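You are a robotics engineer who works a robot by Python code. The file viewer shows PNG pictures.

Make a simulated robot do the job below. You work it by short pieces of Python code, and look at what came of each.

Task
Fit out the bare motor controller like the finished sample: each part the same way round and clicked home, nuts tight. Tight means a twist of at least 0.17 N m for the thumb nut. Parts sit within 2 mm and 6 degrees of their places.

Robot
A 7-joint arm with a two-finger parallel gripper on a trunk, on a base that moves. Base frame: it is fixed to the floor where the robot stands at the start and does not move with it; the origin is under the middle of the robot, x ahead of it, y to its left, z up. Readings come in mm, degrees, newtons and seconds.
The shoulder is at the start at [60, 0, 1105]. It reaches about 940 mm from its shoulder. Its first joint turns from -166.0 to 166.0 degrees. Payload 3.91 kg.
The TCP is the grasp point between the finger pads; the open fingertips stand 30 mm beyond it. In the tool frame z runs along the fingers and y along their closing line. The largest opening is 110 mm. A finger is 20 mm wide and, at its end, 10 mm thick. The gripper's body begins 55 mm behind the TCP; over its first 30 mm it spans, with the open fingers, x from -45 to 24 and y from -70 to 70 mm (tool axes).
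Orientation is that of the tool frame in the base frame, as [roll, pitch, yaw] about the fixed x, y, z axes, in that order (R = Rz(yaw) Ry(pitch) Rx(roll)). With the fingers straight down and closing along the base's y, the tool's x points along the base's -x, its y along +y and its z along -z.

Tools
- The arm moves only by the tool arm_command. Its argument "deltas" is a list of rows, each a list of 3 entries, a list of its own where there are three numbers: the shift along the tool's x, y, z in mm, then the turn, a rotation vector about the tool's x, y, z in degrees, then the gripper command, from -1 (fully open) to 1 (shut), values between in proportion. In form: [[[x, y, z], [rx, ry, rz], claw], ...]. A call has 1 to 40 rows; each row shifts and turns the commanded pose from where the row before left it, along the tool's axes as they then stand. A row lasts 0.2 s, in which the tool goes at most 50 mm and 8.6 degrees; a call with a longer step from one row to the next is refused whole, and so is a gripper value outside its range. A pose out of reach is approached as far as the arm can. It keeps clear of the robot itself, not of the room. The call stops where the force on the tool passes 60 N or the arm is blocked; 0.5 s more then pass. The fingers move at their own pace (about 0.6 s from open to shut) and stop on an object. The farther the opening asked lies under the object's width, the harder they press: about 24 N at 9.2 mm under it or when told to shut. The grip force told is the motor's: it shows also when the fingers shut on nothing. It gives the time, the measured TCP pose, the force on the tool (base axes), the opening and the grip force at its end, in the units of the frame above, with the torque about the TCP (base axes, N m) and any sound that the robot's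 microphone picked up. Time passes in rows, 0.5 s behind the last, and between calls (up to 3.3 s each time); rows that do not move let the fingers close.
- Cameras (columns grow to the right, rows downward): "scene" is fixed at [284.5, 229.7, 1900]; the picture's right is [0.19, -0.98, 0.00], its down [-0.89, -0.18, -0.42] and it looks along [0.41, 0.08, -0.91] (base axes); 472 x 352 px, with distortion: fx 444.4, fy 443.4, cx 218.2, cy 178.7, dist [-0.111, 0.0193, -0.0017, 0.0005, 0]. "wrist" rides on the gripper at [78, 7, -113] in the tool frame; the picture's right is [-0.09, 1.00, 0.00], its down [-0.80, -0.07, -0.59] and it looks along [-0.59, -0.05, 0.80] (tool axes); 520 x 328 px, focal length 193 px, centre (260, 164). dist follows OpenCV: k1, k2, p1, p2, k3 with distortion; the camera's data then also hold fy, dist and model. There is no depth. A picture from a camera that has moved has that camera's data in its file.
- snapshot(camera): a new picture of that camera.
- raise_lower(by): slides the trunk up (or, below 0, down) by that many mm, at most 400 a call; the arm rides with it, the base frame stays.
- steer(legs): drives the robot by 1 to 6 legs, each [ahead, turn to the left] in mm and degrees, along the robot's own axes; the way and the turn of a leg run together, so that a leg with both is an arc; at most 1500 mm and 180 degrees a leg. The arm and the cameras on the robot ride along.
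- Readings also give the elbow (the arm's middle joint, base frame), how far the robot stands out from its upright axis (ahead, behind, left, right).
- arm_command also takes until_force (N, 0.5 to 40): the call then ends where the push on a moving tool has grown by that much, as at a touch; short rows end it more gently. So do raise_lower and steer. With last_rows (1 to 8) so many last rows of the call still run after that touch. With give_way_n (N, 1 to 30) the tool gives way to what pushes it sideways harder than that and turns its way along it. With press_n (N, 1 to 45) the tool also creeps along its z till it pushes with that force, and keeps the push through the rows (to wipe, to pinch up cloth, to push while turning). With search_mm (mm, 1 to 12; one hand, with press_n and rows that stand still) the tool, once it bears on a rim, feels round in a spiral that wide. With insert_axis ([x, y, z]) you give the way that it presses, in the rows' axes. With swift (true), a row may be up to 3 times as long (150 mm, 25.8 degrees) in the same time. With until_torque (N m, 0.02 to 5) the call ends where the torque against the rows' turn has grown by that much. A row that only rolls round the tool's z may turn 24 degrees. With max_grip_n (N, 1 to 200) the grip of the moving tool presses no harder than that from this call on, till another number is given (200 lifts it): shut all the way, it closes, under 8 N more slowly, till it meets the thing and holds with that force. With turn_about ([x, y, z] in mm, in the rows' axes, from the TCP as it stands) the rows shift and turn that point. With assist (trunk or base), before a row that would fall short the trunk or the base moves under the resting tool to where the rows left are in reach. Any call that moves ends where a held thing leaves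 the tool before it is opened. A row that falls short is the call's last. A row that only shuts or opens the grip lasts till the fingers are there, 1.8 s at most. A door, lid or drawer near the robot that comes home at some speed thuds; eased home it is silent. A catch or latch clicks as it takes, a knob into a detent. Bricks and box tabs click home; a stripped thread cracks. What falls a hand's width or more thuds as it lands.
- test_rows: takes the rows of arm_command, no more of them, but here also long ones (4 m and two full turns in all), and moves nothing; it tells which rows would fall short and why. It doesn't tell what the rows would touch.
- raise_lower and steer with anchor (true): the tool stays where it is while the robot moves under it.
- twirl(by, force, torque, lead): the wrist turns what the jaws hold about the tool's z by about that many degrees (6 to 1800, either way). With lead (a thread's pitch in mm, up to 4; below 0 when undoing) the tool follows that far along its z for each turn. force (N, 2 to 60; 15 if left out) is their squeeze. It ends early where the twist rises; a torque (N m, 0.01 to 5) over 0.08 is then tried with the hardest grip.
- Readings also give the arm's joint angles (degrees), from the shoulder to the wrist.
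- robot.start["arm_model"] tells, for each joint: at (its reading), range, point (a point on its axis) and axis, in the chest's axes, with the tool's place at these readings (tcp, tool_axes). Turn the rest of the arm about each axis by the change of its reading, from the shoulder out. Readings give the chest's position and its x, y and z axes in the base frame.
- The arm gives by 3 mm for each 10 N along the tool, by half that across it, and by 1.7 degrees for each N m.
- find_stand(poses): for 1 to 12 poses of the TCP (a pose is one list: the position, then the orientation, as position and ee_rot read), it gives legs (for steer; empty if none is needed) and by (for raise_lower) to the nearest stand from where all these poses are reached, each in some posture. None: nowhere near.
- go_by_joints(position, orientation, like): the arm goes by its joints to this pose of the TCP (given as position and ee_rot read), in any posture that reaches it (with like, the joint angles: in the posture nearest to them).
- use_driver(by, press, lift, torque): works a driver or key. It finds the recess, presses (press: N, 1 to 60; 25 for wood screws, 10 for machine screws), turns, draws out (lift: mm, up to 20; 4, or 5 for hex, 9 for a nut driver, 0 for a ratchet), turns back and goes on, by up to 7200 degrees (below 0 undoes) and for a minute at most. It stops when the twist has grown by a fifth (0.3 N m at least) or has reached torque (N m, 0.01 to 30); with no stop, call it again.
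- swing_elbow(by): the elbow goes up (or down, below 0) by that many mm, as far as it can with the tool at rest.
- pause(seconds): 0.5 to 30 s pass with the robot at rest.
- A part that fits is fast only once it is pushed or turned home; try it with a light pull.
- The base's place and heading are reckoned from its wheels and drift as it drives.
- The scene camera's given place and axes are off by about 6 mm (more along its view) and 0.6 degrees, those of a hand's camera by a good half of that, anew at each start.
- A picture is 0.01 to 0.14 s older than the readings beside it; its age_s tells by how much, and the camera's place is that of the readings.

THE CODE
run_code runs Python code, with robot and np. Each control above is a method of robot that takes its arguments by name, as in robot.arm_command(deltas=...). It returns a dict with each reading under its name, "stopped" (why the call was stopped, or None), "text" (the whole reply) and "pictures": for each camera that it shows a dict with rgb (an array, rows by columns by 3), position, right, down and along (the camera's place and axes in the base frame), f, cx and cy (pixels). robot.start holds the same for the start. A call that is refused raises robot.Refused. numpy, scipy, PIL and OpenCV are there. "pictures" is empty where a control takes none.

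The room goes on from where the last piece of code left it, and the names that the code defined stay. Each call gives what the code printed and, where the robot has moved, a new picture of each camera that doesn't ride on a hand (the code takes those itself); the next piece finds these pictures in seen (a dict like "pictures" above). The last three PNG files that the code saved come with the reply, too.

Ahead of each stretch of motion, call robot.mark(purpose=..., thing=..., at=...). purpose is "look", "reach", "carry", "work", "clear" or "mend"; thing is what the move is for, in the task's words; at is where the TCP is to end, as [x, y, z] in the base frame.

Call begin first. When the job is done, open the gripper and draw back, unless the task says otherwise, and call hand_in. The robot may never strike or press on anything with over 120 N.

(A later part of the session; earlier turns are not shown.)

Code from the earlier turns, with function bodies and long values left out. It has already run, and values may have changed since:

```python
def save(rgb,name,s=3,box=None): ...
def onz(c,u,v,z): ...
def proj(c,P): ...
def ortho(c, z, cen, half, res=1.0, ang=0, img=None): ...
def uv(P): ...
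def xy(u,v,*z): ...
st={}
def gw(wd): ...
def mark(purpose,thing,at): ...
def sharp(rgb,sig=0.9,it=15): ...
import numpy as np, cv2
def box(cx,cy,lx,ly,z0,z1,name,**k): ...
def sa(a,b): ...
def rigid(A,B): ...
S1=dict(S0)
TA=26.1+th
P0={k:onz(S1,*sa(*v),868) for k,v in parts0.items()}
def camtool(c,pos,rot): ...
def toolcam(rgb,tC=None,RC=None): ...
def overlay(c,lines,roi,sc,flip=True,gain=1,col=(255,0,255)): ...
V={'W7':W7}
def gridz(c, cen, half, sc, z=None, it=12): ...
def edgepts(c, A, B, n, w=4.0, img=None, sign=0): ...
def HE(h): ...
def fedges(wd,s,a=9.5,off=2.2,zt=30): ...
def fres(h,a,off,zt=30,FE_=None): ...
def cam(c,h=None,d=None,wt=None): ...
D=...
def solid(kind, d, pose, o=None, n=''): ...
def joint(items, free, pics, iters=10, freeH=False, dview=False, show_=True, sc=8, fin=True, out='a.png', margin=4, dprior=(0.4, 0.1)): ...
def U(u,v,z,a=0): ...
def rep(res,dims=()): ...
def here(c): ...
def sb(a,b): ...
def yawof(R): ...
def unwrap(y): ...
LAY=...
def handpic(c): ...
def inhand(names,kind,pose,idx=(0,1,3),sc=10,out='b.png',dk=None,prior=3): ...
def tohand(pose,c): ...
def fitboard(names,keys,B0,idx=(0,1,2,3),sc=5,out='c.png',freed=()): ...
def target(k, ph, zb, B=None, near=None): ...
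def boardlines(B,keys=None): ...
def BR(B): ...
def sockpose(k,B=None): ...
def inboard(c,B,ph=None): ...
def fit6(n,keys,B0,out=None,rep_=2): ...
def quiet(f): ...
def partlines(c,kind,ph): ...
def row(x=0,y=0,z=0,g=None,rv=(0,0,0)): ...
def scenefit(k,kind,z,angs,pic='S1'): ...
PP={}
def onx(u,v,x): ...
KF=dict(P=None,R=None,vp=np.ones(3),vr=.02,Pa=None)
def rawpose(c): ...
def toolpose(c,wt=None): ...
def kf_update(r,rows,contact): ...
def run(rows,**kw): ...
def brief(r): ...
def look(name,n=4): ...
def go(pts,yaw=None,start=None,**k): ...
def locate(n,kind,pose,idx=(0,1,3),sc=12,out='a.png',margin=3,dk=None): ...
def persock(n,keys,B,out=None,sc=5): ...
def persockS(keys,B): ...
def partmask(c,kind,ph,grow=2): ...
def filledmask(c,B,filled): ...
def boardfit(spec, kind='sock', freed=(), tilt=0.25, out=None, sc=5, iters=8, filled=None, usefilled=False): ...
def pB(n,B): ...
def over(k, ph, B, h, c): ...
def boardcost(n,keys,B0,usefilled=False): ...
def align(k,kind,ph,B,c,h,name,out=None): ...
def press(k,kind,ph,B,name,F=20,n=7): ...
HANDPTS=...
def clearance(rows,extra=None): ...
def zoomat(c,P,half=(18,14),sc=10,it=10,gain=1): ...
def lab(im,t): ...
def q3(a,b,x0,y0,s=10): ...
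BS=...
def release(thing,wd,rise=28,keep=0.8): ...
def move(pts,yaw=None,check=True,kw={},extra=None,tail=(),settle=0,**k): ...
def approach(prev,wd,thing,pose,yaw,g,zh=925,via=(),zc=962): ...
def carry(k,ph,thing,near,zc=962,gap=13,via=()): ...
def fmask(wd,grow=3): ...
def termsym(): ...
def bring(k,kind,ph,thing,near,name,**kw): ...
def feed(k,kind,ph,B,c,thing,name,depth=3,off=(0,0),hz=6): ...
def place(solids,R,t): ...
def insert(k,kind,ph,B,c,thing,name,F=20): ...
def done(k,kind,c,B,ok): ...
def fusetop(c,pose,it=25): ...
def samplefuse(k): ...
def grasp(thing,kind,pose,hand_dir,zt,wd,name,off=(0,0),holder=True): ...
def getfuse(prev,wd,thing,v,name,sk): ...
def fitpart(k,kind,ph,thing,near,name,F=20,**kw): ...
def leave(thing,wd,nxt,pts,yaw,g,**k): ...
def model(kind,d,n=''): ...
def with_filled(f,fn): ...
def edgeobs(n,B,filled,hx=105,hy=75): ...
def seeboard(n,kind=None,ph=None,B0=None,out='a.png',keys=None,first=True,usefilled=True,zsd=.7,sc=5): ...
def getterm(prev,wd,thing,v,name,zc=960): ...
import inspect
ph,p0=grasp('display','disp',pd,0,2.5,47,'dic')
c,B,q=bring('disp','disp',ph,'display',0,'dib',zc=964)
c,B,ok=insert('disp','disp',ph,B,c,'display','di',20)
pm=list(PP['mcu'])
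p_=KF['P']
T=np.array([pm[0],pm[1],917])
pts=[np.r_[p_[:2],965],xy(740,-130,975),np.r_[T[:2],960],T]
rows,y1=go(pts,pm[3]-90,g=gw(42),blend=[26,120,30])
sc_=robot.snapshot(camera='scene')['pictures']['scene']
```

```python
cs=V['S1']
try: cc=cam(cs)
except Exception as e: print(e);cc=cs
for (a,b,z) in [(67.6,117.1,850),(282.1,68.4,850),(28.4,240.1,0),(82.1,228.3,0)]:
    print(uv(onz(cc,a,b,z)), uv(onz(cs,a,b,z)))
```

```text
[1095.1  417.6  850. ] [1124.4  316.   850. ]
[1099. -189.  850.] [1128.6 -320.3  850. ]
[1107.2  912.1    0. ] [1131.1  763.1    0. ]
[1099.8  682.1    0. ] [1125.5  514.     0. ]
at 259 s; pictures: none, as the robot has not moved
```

```python
pm=list(PP['mcu'])
T=np.array([pm[0],pm[1],917])
r=run(release('display',43));brief(r)
mark('reach','red microcontroller module',T-[0,0,24]);p_=KF['P']
r=move([np.r_[p_[:2],966],xy(740,-130,975),np.r_[T[:2],960],T],pm[3]-90,g=gw(42),blend=[24,120,30],rspan=(.06,.9),settle=2)
c=look('mh',6);save(c['rgb'][::-1,::-1],'w.png',3,(0,100,520,328))
pm=locate('mh','mcu',pm,out='a.png');print(st['text'])
```

```text
t 260.2 uv [ 579.4 -373.8  902.1] yaw -0.8 F [0.9, 0.4, -0.9] M [-0.04, -0.02, -0.03] w 43.0 gf 0.1 inn [-1.2  0.   0.3] [ 0.   0.  -0.3] | stop: None | heard: []
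t 264.5 uv [1020.6  -25.4  916.4] yaw 50.4 F [0.8, -0.6, 0.6] M [0.02, -0.01, 0.0] w 42.3 gf 0.1 inn [-0.3  0.1 -0.8] [-0.   0.2  0.1] | stop: None | heard: []
located mcu [1017.   -26.1  859.7] ang 141.6 sd [0.04, 0.05, 0.13] rms 5.4
clock: 264.5
position: [930.8, 417.3, 915.8]
ee_rot: [-179.9, -0.2, -104.1]
force: [0.8, -0.6, 0.6]
mean force: [0.16, 0.05, -0.3]
moment: [0.02, -0.01, 0.0]
gripper_width: 42.3
finger_force: 0.1
joint angles: [12.9, 65.0, 14.6, 51.0, -14.7, 65.6, -50.9]
elbow: [626.9, 285.4, 1234.3]
joints allow a turn about the tool's z of: [250.0, -130.0]
trunk travel left (down, up): [-551.0, 59.0]
robot x, y, heading: [219.6, 173.0, 25.2]
stands out: [805.0, 250.0, 258.0, 258.0]
chest position: [223.0, 173.8, 1106.1]
chest axes: [[0.9037, 0.4283, -0.0003], [-0.4283, 0.9037, 0.0], [0.0002, 0.0001, 1.0]]
at 264 s; pictures: scene, w.png, a.png
```

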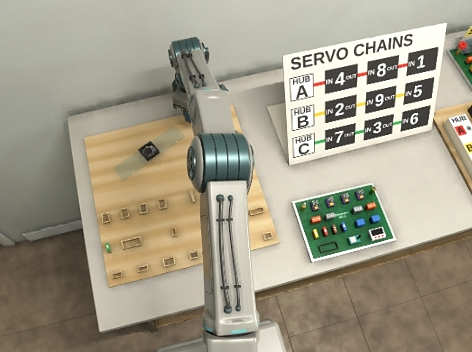

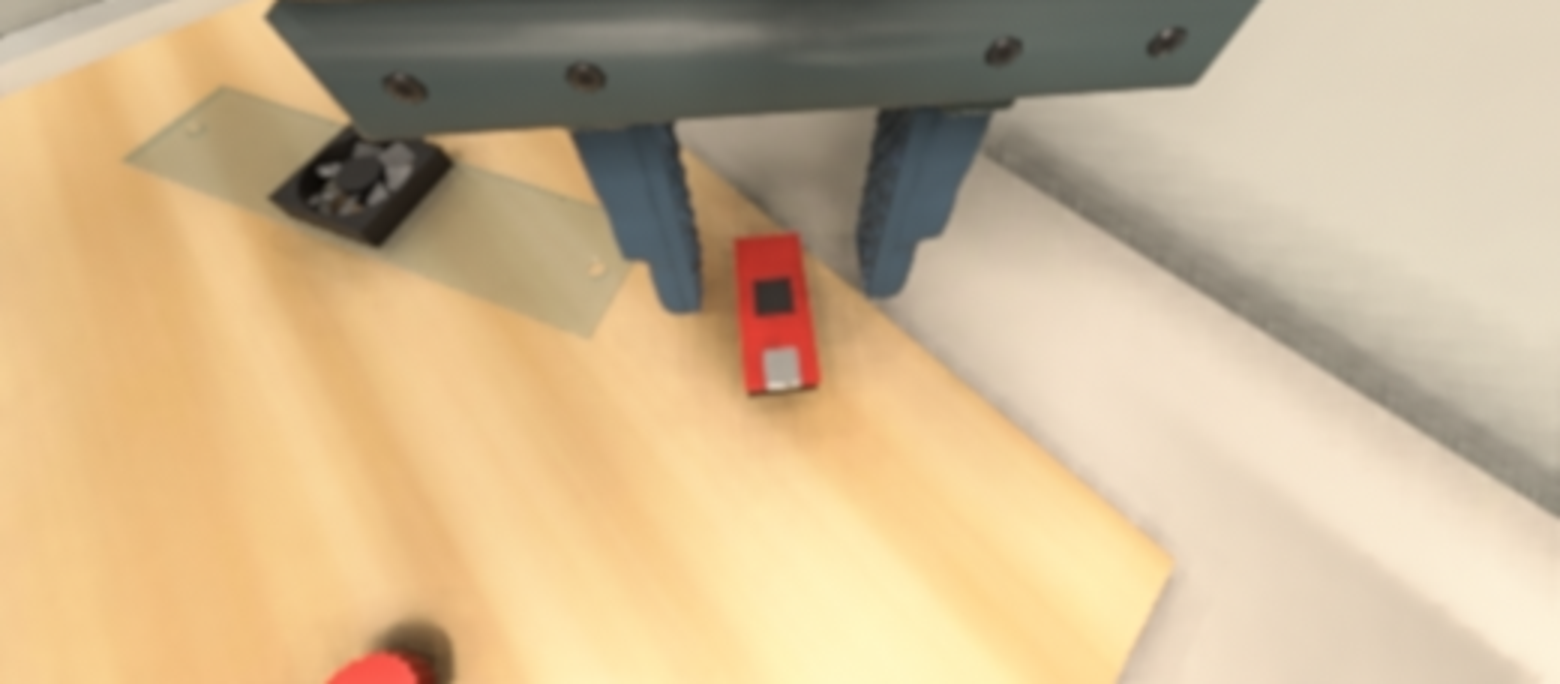

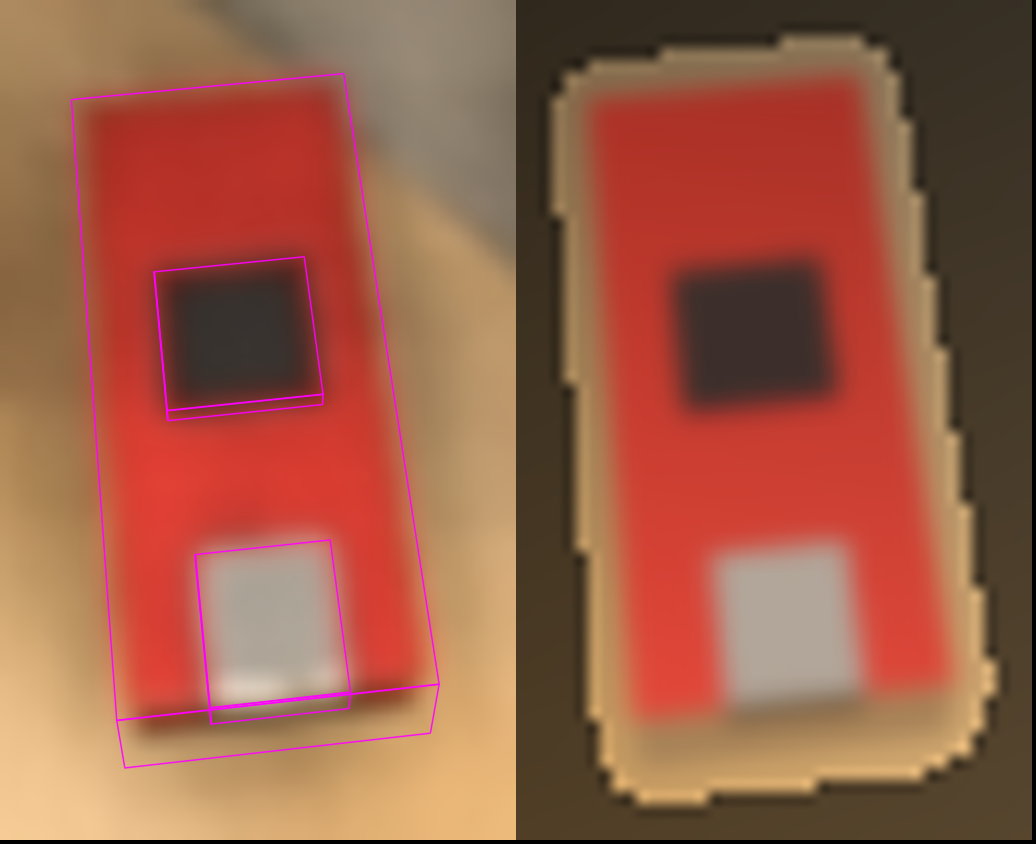

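```python
save(sharp(V['mh']['rgb'],it=6)[::-1,::-1],'w.png',10,(225,165,305,245))
ims=[]
for n in V:
    c_=V[n];cc=c_ if n=='S1' else cam(c_)
    try:
        q_=proj(cc,np.array(pm[:3]));d_=np.linalg.norm(np.array(pm[:3])-cc['position'])
        if 5<q_[0]<515 and 5<q_[1]<323 and d_<450: print(n,np.round(q_),round(d_))
    except Exception as e: pass
```

```text
at 264 s; pictures: w.png
```

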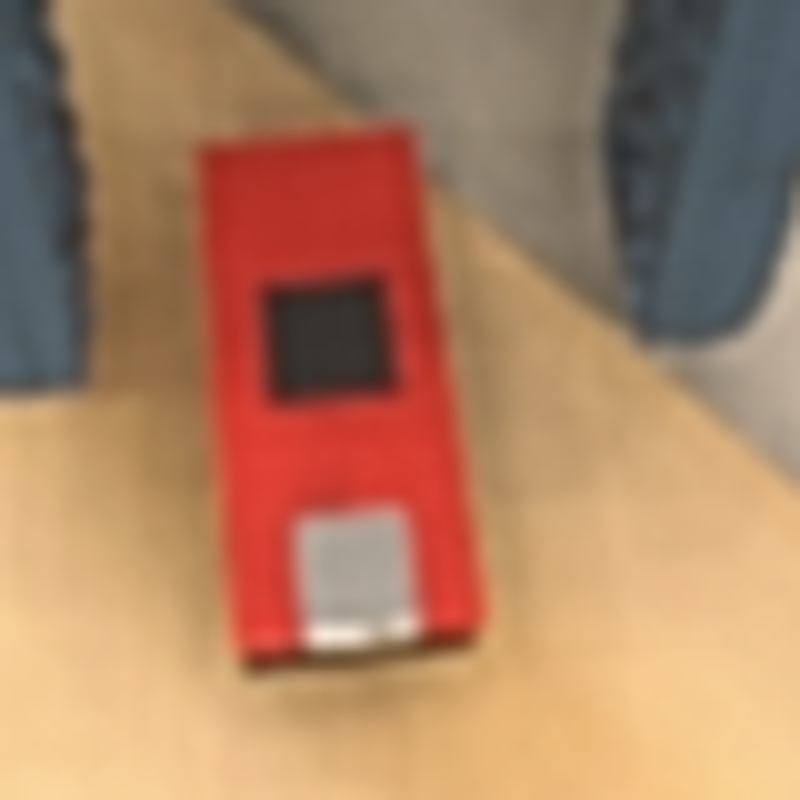

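```python
for n in V:
    c_=V[n];cc=c_ if n=='S1' else cam(c_)
    q_=np.ravel(proj(cc,np.array([pm[:3]])));d_=np.linalg.norm(np.array(pm[:3])-cc['position'])
    if 5<q_[0]<515 and 5<q_[1]<240 and d_<600: print(n,np.round(q_),round(d_))
```

```text
W7 [222. 200.] 463
d4h [336.  85.] 196
d4g [346.  90.] 168
d4c [346.  90.] 168
W6 [232. 199.] 459
t4h [511. 232.] 498
mh [261. 121.] 182
at 264 s; pictures: none, as the robot has not moved
```

```python
Dm0=dict(D['mcu'])
D['mcu'].update(t=6.5,lx=48,ly=21)
pm2=list(pm);pm2[2]=859.3
fr=[('p',0,5),('p',1,5),('p',2,5),('p',3,10),('p',4,10),('p',5,10)][:4]+[('mcu',k,4) for k in ('lx','ly','t','ux','uy','uh','uo','cx','cy','ch','co')]
for it in range(2):
    r_=joint(dict(p=('mcu','mcu',pm2,['mh','d4h','d4g','W7'])),fr,V,sc=9,out='a.png',margin=3,dview=True,show_=it==1)
    pm2=r_['poses']['p'];D['mcu']=r_['dims']['mcu']
print(uv(pm2[:3]),pm2[3]-TA,{k:round(v,2) for k,v in D['mcu'].items()},r_['sd'],r_['rms'],r_['dv'])
```

```text
[1021.1  -22.9  853.3] 141.54960626759095 {'lx': np.float64(50.99), 'ly': np.float64(22.21), 't': np.float64(5.75), 'ux': np.float64(12.16), 'uy': np.float64(10.12), 'uh': np.float64(4.13), 'uo': np.float64(-21.7), 'cx': np.float64(11.49), 'cy': np.float64(11.94), 'ch': np.float64(2.7), 'co': np.float64(2.04)} {('p', 0): np.float64(0.08), ('p', 1): np.float64(0.15), ('p', 2): np.float64(0.51), ('p', 3): np.float64(0.06), ('mcu', 'lx'): np.float64(0.15), ('mcu', 'ly'): np.float64(0.08), ('mcu', 't'): np.float64(0.41), ('mcu', 'ux'): np.float64(0.08), ('mcu', 'uy'): np.float64(0.07), ('mcu', 'uh'): np.float64(0.32), ('mcu', 'uo'): np.float64(0.13), ('mcu', 'cx'): np.float64(0.21), ('mcu', 'cy'): np.float64(0.08), ('mcu', 'ch'): np.float64(0.23), ('mcu', 'co'): np.float64(0.11)} 4.588952045759644 {'W7':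 array([0., 0., 0., 0., 0., 0.]), 'd4g': array([ 0.14, -0.4 , -0.61, -0.08, -0.03,  0.03]), 'd4h': array([ 0.77,  0.25,  0.46,  0.07, -0.02, -0.05]), 'mh': array([ 0.7 , -0.29,  0.14, -0.02, -0.02, -0.01])}
at 264 s; pictures: a.png
```

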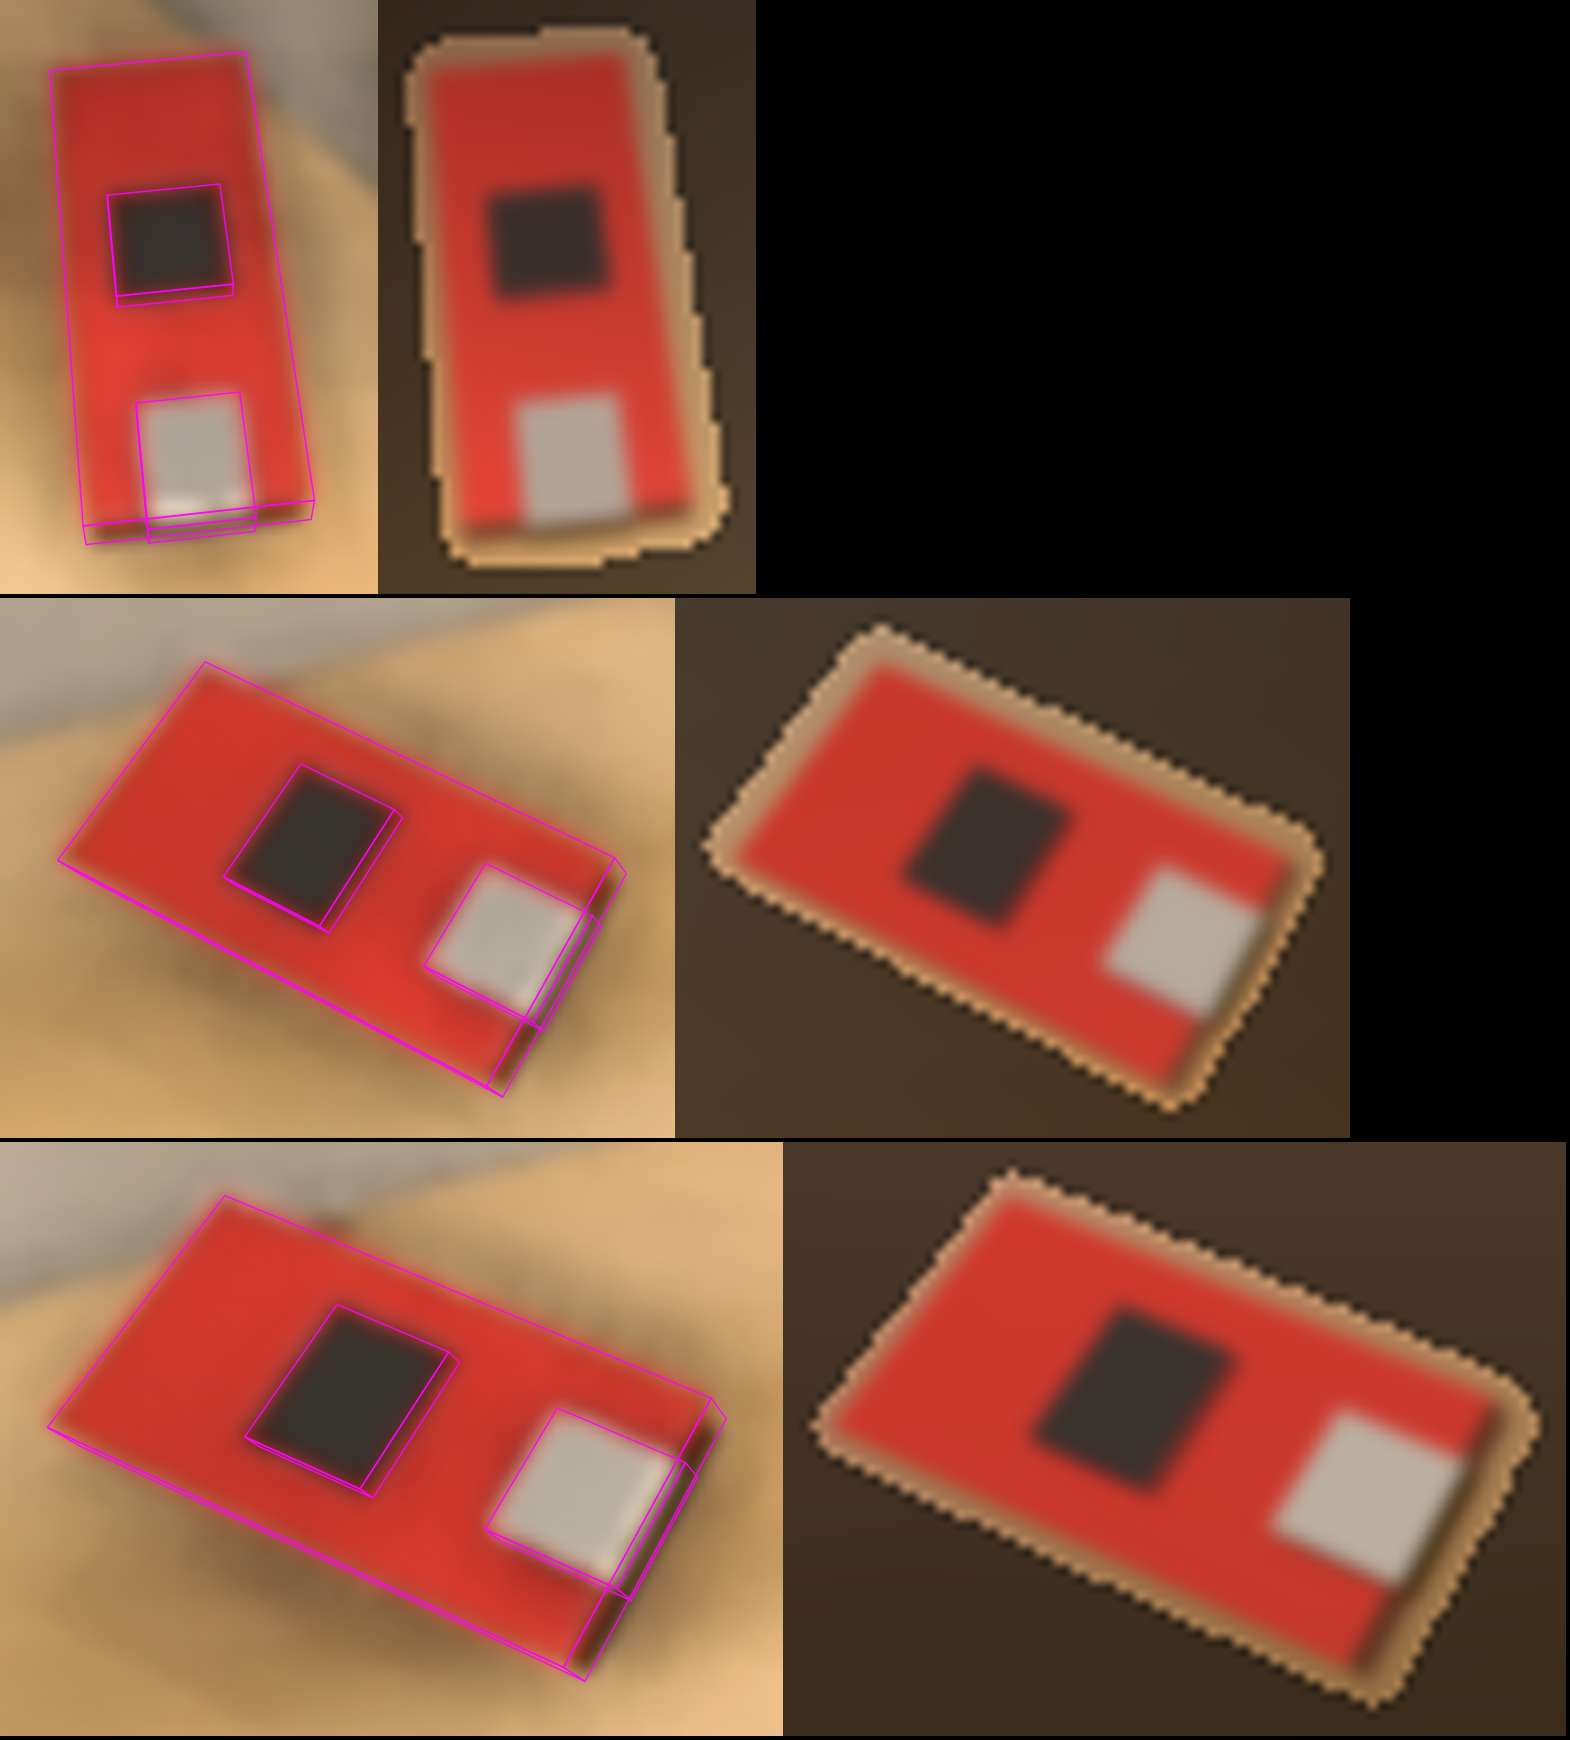

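```python
print(D['sm'],D['sdi'],D['sra'],D['sd'],D['drv'] if 'drv' in D else list(D))
def fitdims(pose,views,t=None,z=None,out='a.png',dv=False):
    D['mcu'].update(t=6 if t is None else t,lx=49.5,ly=21.5,ux=11.5,uy=9.7,uh=4,uo=-21,cx=11.3,cy=11.5,ch=2,co=2)
    p=list(pose)
    fr=[('p',0,5),('p',1,5),('p',3,10)]+[('mcu',k,4) for k in ('lx','ly','ux','uy','uh','uo','cx','cy','ch','co')]+([('mcu','t',4)] if t is None else [])
    for it in range(2):
        r_=joint(dict(p=('mcu','mcu',p,views)),fr,V,sc=9,out=out,margin=3,dview=dv,show_=it==1)
        p=r_['poses']['p'];D['mcu']=r_['dims']['mcu']
    print(views,uv(p[:3]),round(p[3]-TA,2),{k:round(float(v),2) for k,v in D['mcu'].items()},round(r_['rms'],2));return p
pm3=list(pm2);pm3[2]=859.2;pm3[:2]=xy(1019,-25)
p1=fitdims(pm3,['mh'],out='a.png')
p1=fitdims(pm3,['d4h','d4g'],out='b.png')
s=list(sockpose('mcu',BS));s[2]+=6
p2=fitdims(s,['W3'],t=6,out='c.png')
print(np.linalg.norm(cam(V['W3'])['position']-np.array(s[:3])),cam(V['W3'])['position']-np.array(s[:3]))
```

```text
{'lx': 44.7, 'ly': 18.7, 'w': 2.0, 't': 6.0} {'lx': 32.7, 'ly': 12.7, 'w': 2.0, 't': 6.0} {'lx': 24.7, 'ly': 16.7, 'w': 2.0, 't': 6.0} {'lx': 16.7, 'ly': 22.7, 'w': 2.0, 't': 6.0} {'lx': 16, 'ly': 22, 't': 4, 'sx': 12.2, 'sy': 10.4, 'sh': 12.2, 'so': 3.4, 'px': 8.2, 'py': 6.2, 'ph': 4, 'po': -7.4}
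['mh'] [1018.8  -24.1  859.2] 141.67 {'lx': 49.28, 'ly': 21.37, 't': 5.1, 'ux': 11.67, 'uy': 9.65, 'uh': 3.86, 'uo': -20.95, 'cx': 10.51, 'cy': 11.55, 'ch': 3.03, 'co': 2.12} 4.63
['d4h', 'd4g'] [1016.6  -25.8  859.2] 141.47 {'lx': 44.71, 'ly': 20.63, 't': 12.31, 'ux': 10.87, 'uy': 9.15, 'uh': 5.4, 'uo': -21.6, 'cx': 10.81, 'cy': 10.93, 'ch': 3.2, 'co': 0.32} 5.16
['W3'] [ 926.2 -898.8  868.7] 1.77 {'lx': 49.86, 'ly': 22.16, 't': 6.0, 'ux': 10.62, 'uy': 9.49, 'uh': 3.46, 'uo': -20.63, 'cx': 11.56, 'cy': 11.65, 'ch': 1.21, 'co': 1.98} 3.79
174.6914296002777 [-15.16955737 -66.27055814 160.91983479]
at 264 s; pictures: a.png, b.png, c.png
```

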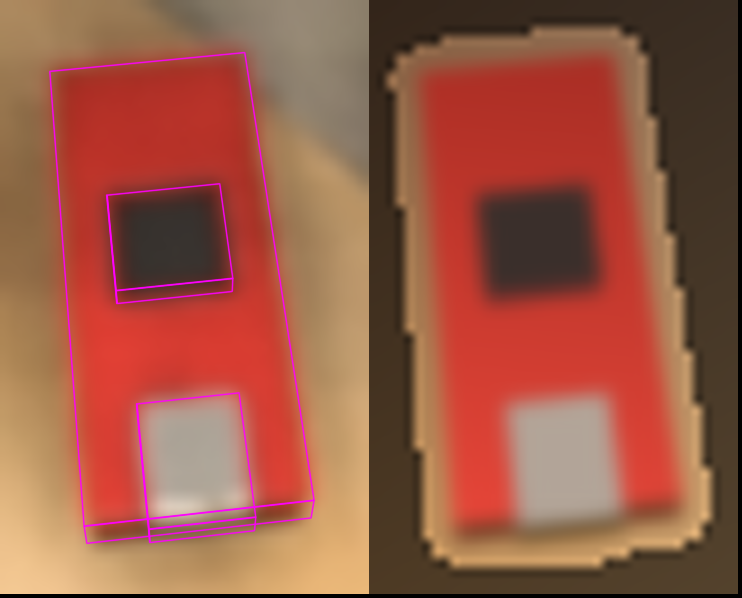

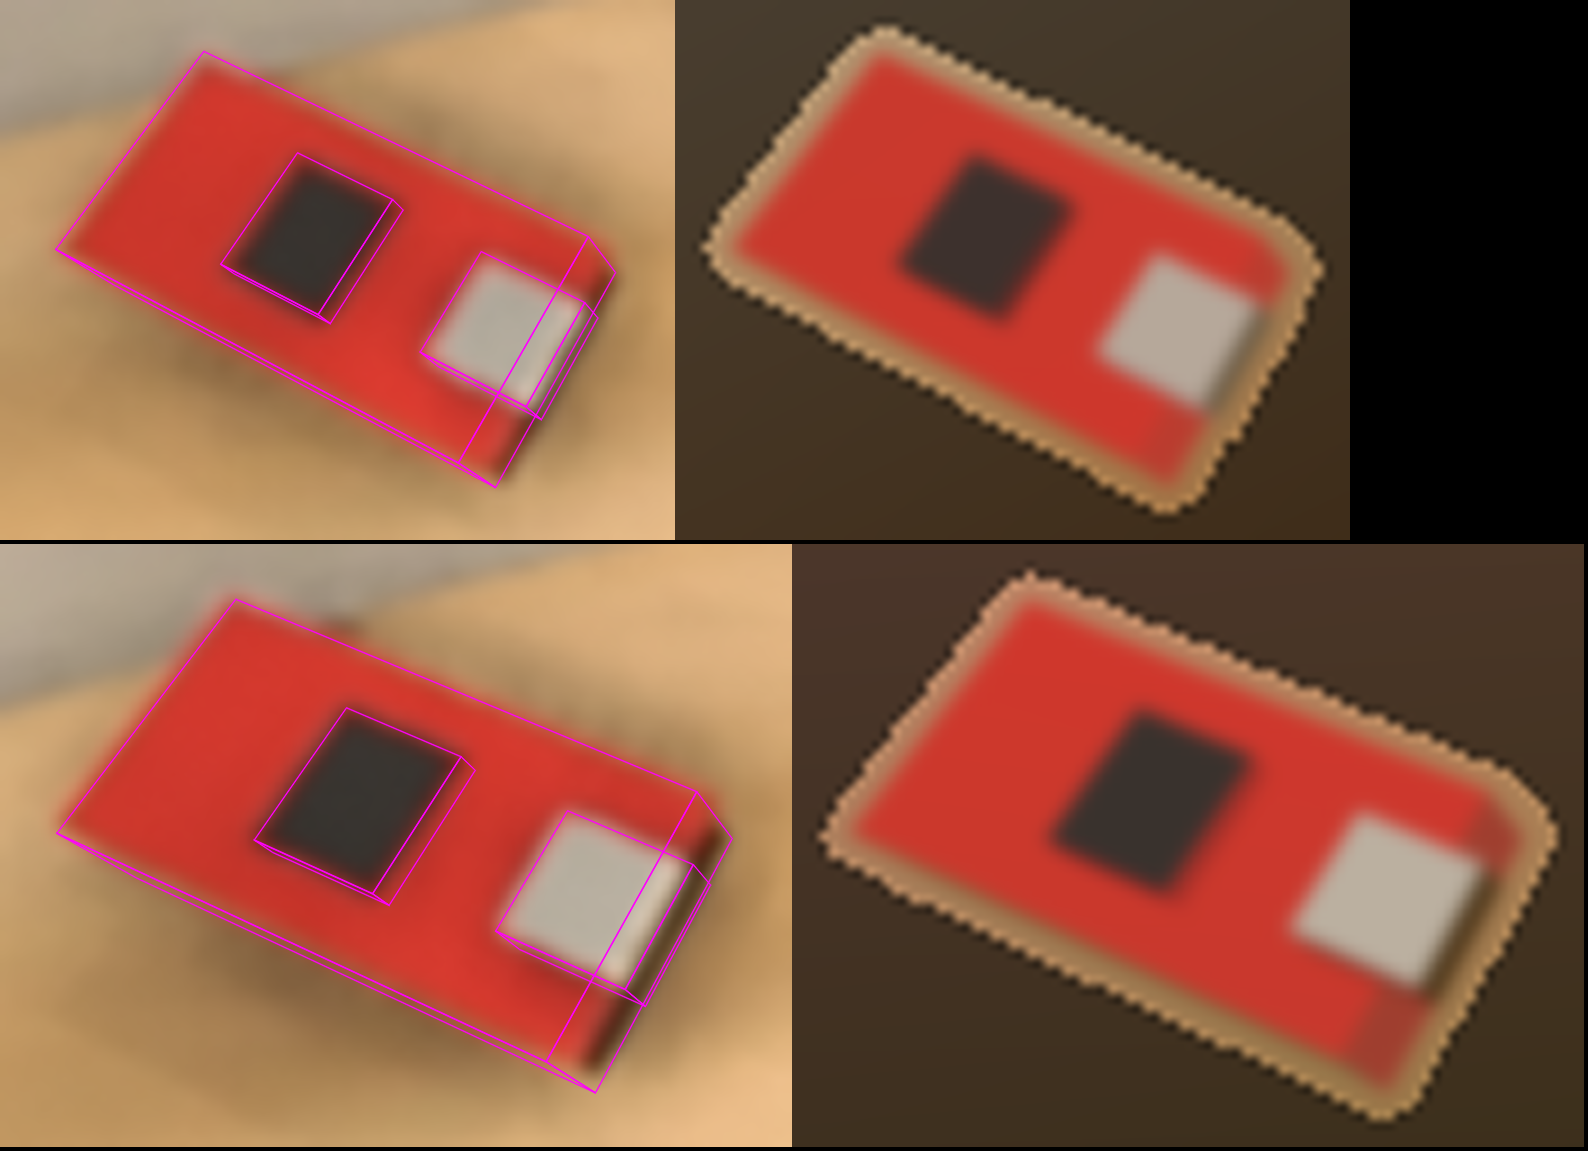

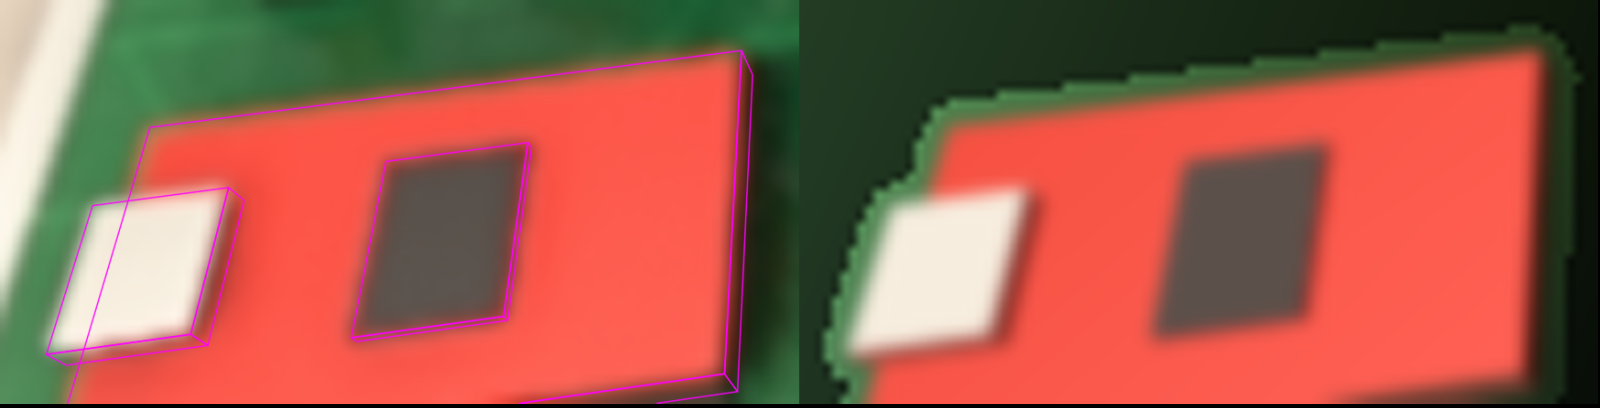

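```python
for n in ['W0','W2','W3','W5','W6','W7']:
    cc=cam(V[n]);print(n,uv(cc['position']),np.round(cc['along'],2),np.round(proj(cc,[s[:3]])))
from PIL import Image
save(np.vstack([np.hstack([V['W0']['rgb'],V['W2']['rgb']]),np.hstack([V['W3']['rgb'],V['W5']['rgb']])])[::-1,::-1],'w.png',1.5 if False else 2)
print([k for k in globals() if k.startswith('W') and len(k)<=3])
```

```text
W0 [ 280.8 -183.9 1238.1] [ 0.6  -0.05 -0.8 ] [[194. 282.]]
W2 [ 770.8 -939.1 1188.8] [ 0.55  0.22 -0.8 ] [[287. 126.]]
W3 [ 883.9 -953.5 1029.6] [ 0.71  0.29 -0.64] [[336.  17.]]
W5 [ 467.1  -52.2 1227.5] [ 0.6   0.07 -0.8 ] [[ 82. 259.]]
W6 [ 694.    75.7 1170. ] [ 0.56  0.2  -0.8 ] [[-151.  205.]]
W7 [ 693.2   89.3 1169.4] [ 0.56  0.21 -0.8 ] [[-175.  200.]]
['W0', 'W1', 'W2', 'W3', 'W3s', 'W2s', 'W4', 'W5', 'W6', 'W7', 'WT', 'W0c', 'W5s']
at 264 s; pictures: none, as the robot has not moved
```

```python
def crop(n,P,half=(30,20),sc=10,it=6,gain=1):
    cc=V[n] if n[0]=='S' else cam(V[n]);q=proj(cc,[P])[0];im=sharp(V[n]['rgb'],it=it) if it else V[n]['rgb']
    x0,y0=int(q[0])-half[0],int(q[1])-half[1]
    im=Image.fromarray(np.clip(np.array(im,float)*gain,0,255).astype('uint8')).crop((x0,y0,x0+2*half[0],y0+2*half[1])).resize((2*half[0]*sc,2*half[1]*sc),Image.BICUBIC)
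    return np.array(im)[::-1,::-1] if n[0]!='S' else np.array(im)
a=crop('W2',s[:3],(50,30),10);b=crop('W3',s[:3],(50,30),10)
Image.fromarray(np.vstack([a,b])).save('a.png')
a=crop('W7',pm3[:3],(25,16),20);b=crop('S1',pm3[:3],(25,16),20)
Image.fromarray(np.vstack([a,b])).save('b.png')
```

```text
at 264 s; pictures: a.png, b.png
```

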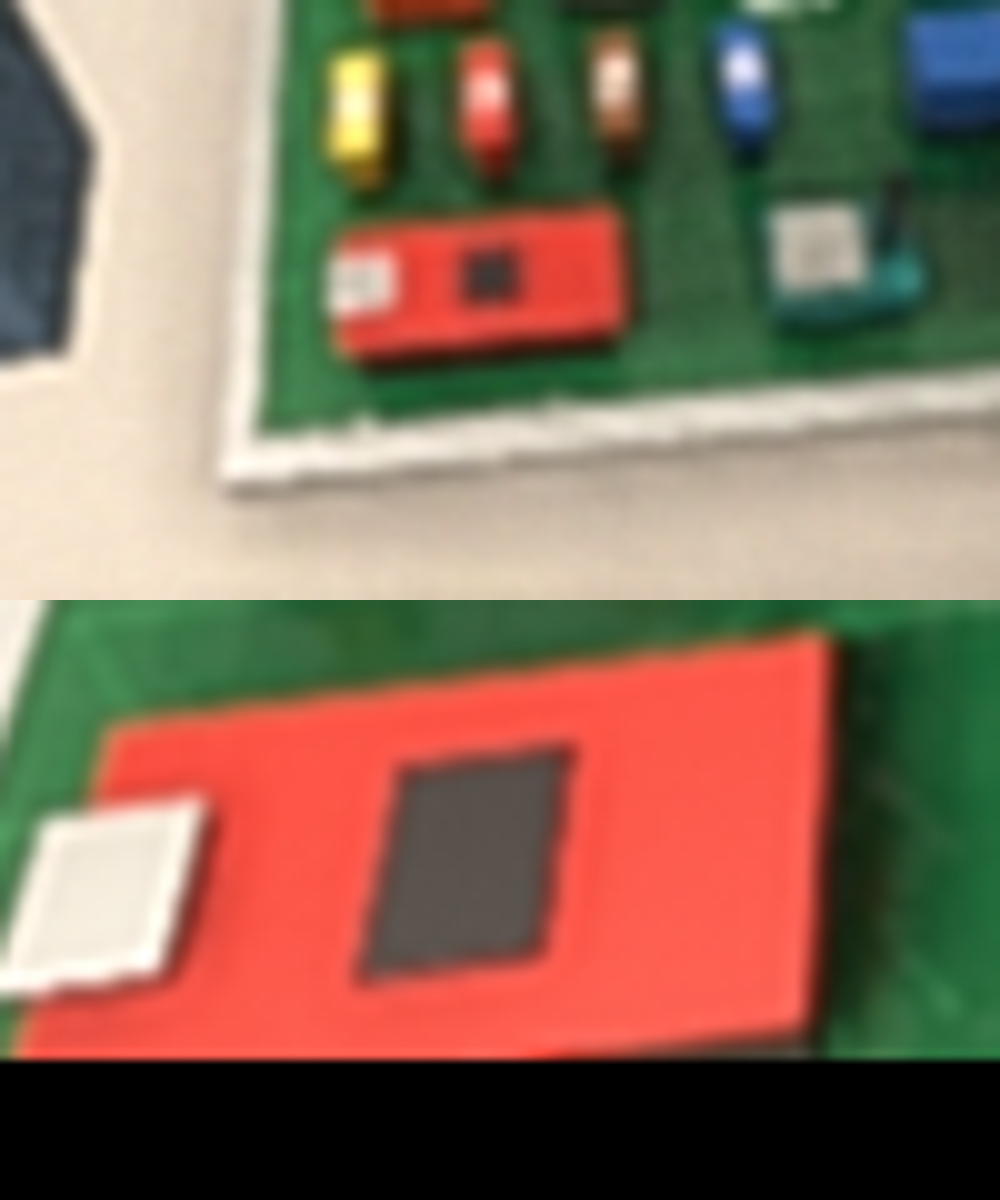

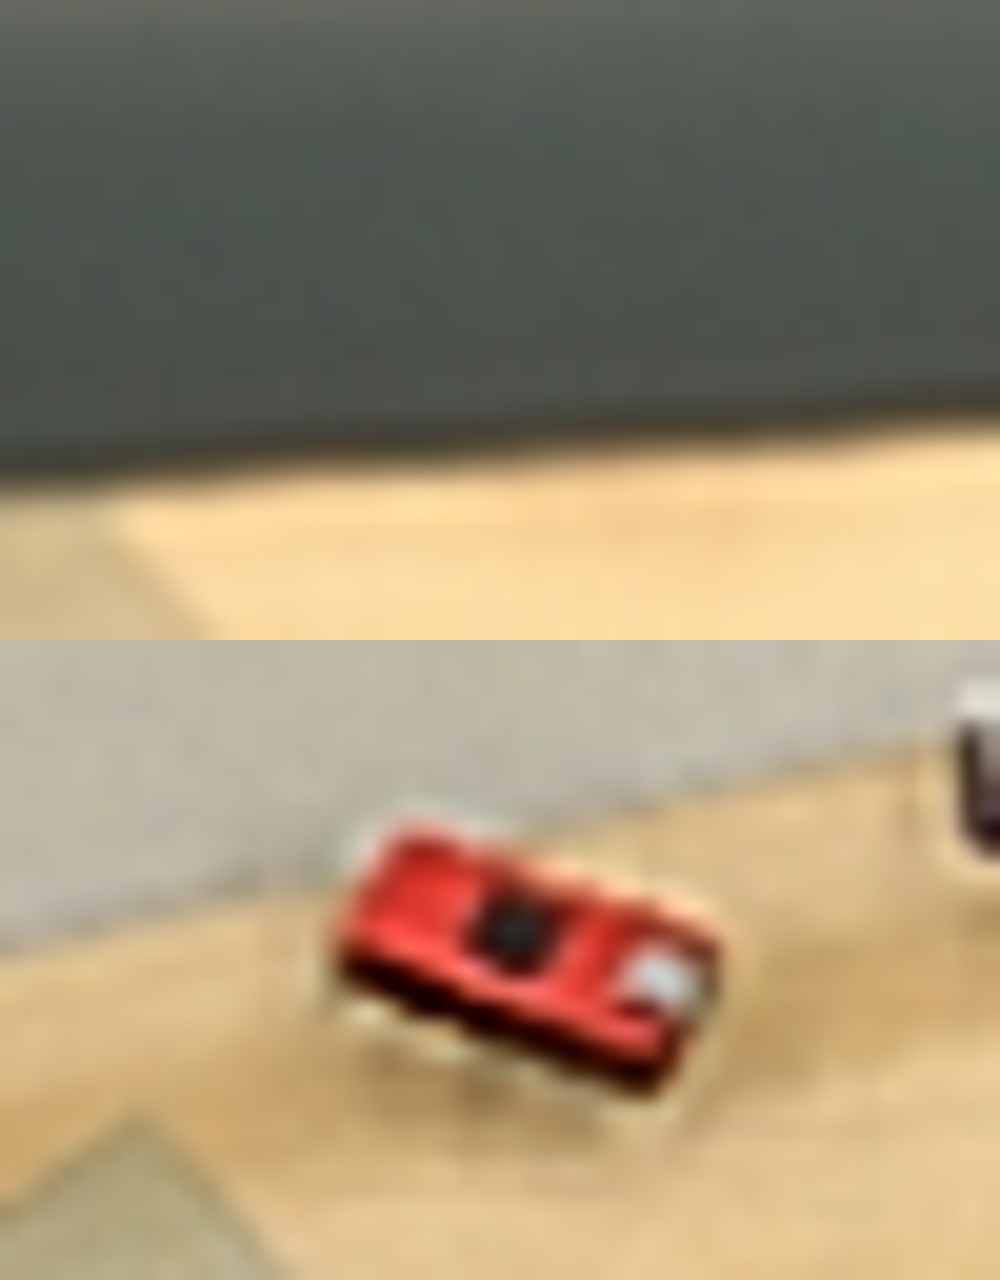

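```python
D['mcu'].update(t=5,lx=49.3,ly=21.5,ux=11.5,uy=9.6,uh=3.8,uo=-20.9,cx=11.2,cy=11.5,ch=2,co=2)
res={}
for n in ['mh','d4h','d4g','d4c','S1']:
    p=list(pm3)
    for i in range(2):
        r_=joint(dict(p=('mcu','mcu',p,[n])),[('p',0,5),('p',1,5),('p',3,10)],V,show_=False,margin=3);p=r_['poses']['p']
    cc=V[n] if n=='S1' else cam(V[n]);top=np.array(p[:3])+[0,0,5];sl=(uv(cc['position'])-uv(top));sl=sl[:2]/sl[2]
    res[n]=(uv(top),sl);print(n,uv(top),round(p[3]-TA,1),'slope',np.round(sl,2),round(r_['rms'],1))
a=crop('mh',xy(1035,-143,853.5),(25,16),20);b=crop('d4h',xy(1035,-143,853.5),(25,16),20);c_=crop('S1',xy(1035,-143,853.5),(25,16),20)
Image.fromarray(np.vstack([a,b,c_])).save('b.png')
```

```text
mh [1018.9  -24.1  864.2] 141.6 slope [-0.32 -0.35] 4.7
d4h [1018.1  -24.7  864.2] 141.6 slope [-0.37 -0.32] 4.7
d4g [1019.4  -24.   864.2] 141.5 slope [-0.43 -0.36] 4.9
d4c [1019.2  -24.5  864.2] 141.5 slope [-0.43 -0.35] 4.8
S1 [1021.   -26.9  864.2] 141.2 slope [-0.63  0.1 ] 7.3
at 264 s; pictures: b.png
```

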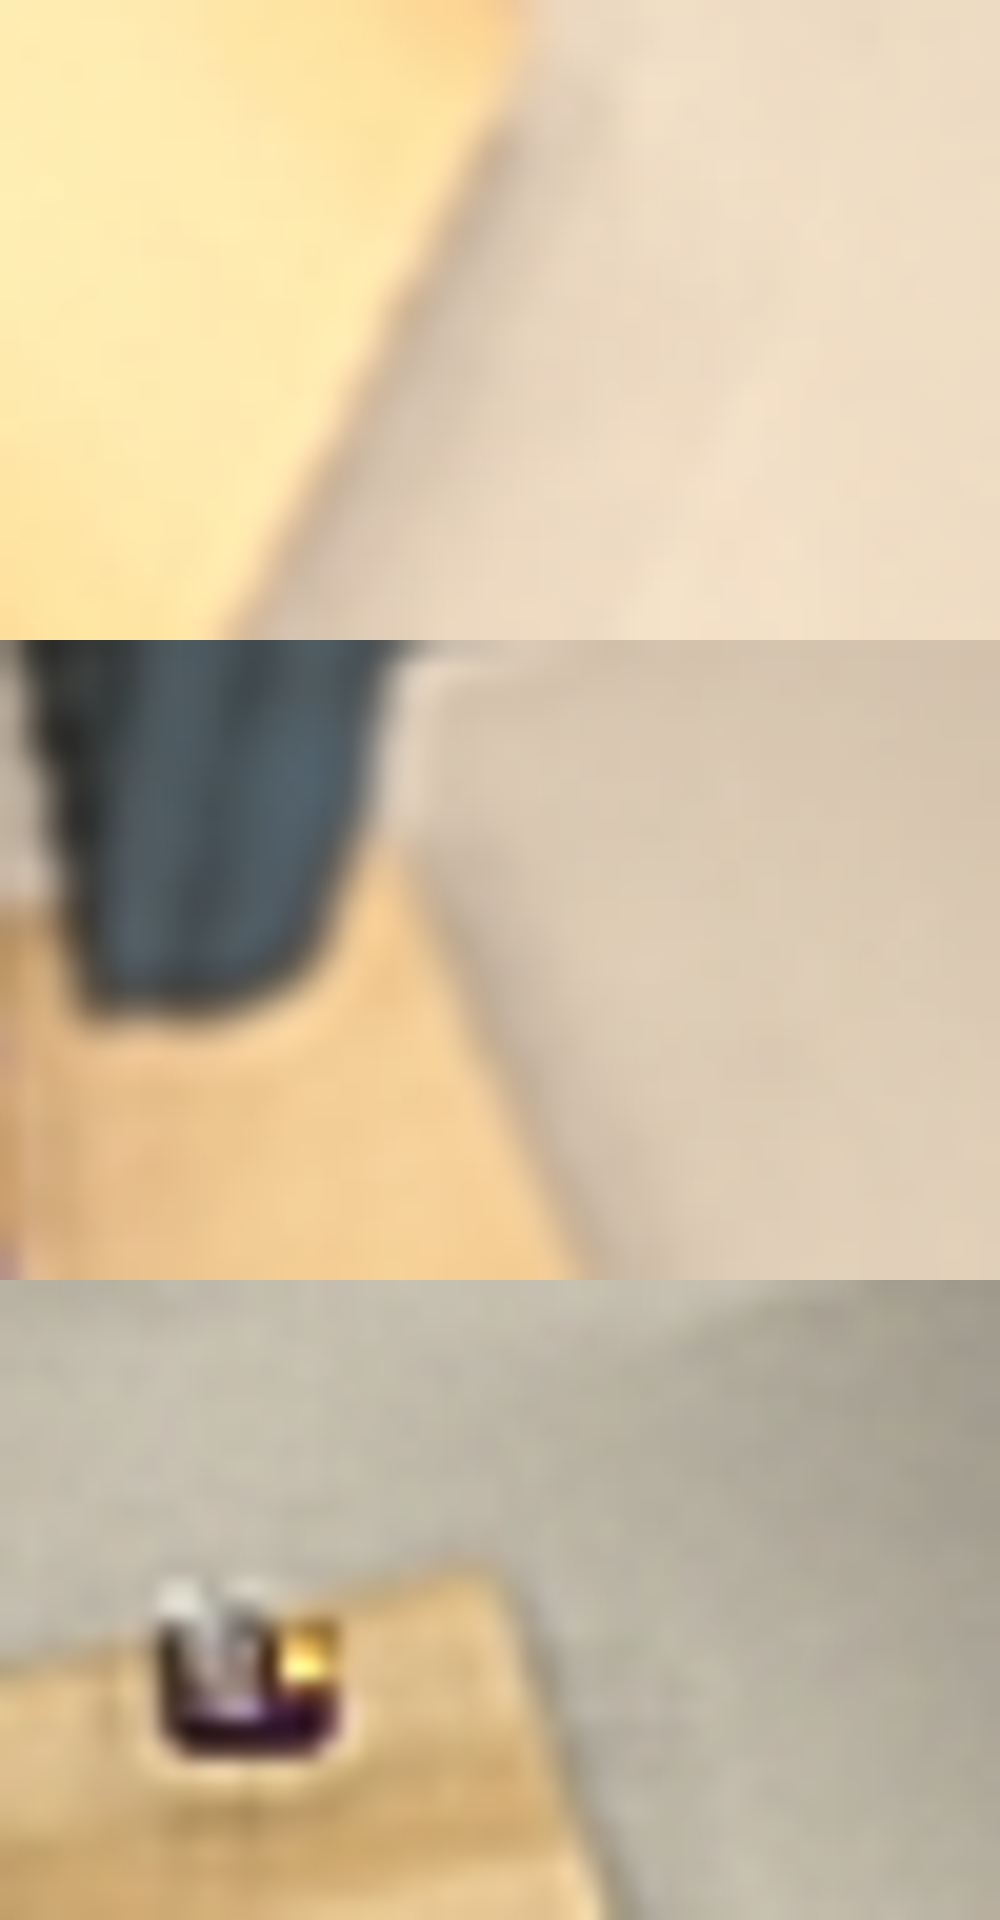

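```python
_model5=model
def model(kind,d,n=''):
    if kind=='mcu':
        t=d['t'];return [box(0,0,d['lx'],d['ly'],t-d['tb'],t,n+'b'),box(d['uo'],0,d['ux'],d['uy'],t,t+d['uh'],n+'u'),box(d['co'],0,d['cx'],d['cy'],t,t+d['ch'],n+'c')]
    return _model5(kind,d,n)
D['mcu'].update(t=10.3,tb=4.8,lx=48.1,ly=21.1,ux=11,uy=9.3,uh=3.6,uo=-20.3,cx=11,cy=11.2,ch=1.8,co=2)
cc=cam(V['W3']);A=[];b=[];rowsM=None
for k,kind in [('disp','disp'),('radio','radio'),('r1','relay'),('r2','relay'),('f1','fuse'),('f2','fuse'),('f3','fuse'),('f4','fuse'),('t1','term'),('t2','term'),('t3','term'),('t4','term'),('mcu','mcu')]:
    s=list(sockpose(k,BS));s[2]+=6
    if kind=='fuse': s[3]+=0
    try:
        p=list(s)
        for i in range(2): r_=joint(dict(p=(kind,kind,p,['W3'])),[('p',0,4),('p',1,4),('p',3,10)],V,show_=False,margin=3);p=r_['poses']['p']
    except Exception as e: print(k,e);continue
    e=(BR(BS).T@(np.array(p[:3])-np.array(BS[:3])))[:2]-np.array(LAY[k][:2]);sl=BR(BS).T@(cc['position']-np.array(p[:3]));sl=sl[:2]/(sl[2]-10)
    print(k,np.round(e,2),np.round(sl,2),round(r_['rms'],1))
    X,Y=LAY[k][:2];m=1.*(k=='mcu')
    A+=[[1,0,-Y/100,-sl[0],-sl[0]*m],[0,1,X/100,-sl[1],-sl[1]*m]];b+=list(e)
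x=np.linalg.lstsq(np.array(A),np.array(b),rcond=None)[0];print(np.round(x,2),np.round(np.array(A)@x-b,2))
```

```text
disp [-0.2  -1.32] [-0.47 -0.27] 5.4
radio [-0.32 -0.94] [-0.08 -0.28] 5.3
r1 [-0.1  -1.68] [-0.26 -0.51] 4.4
r2 [-0.49 -1.66] [-0.53 -0.51] 4.1
f1 [ 0.74 -1.79] [ 0.48 -0.51] 7.2
f2 [ 0.46 -1.75] [ 0.33 -0.51] 6.8
f3 [ 0.12 -2.12] [ 0.17 -0.51] 6.3
f4 [-0.07 -1.94] [ 0.01 -0.51] 6.1
t1 [ 0.04 -1.9 ] [ 0.41 -0.73] 6.1
t2 [-0.09 -1.89] [ 0.17 -0.73] 5.3
t3 [ 0.05 -1.55] [-0.3  -0.73] 4.3
t4 [-0.15 -1.68] [-0.54 -0.73] 5.0
mcu [ 0.08 -1.1 ] [ 0.34 -0.27] 4.3
[ 0.03 -1.25  0.16 -0.78  1.19] [-0.06 -0.04  0.37 -0.52 -0.05  0.09  0.14  0.13 -0.31  0.01 -0.15  0.01
  0.07  0.42  0.14  0.28  0.28 -0.03  0.23  0.01 -0.29 -0.2  -0.27 -0.02
 -0.11 -0.14]
at 264 s; pictures: none, as the robot has not moved
```

```python
D['mcu'].update(t=11,tb=4.8,lx=47.9,ly=21.0)
pm=[*xy(1017,-26.2),859.2,TA+141.6];pm=locate('mh','mcu',pm,out='a.png')
ph,p0=grasp('red microcontroller module','mcu',pm,90,2.5,33,'mc',holder=False);print(ph)
save(sharp(V['mc']['rgb'],it=6)[::-1,::-1],'w.png',6,(170,140,350,260))
```

```text
located mcu [1017.   -26.1  859.2] ang 141.6 sd [0.03, 0.03, 0.11] rms 4.8
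t 265.8 uv [1017.3  -26.4  892. ] yaw 51.6 F [-0.2, -0.4, -0.4] M [-0.05, -0.01, -0.02] w 20.1 gf 24.0 inn [ 0.8 -0.3  0.6] [0.2 0.1 0.1] | stop: None | heard: []
predicted in hand [ 7.000e-02  4.700e-01 -3.279e+01  9.003e+01]
in hand ['mc'] [ -0.69  -0.   -32.79  90.  ] [0.04] 5.5
[np.float64(-0.6867588110504711), np.float64(-0.0), np.float64(-32.78947710874958), 90]
at 266 s; pictures: scene, a.png, b.png, w.png
```

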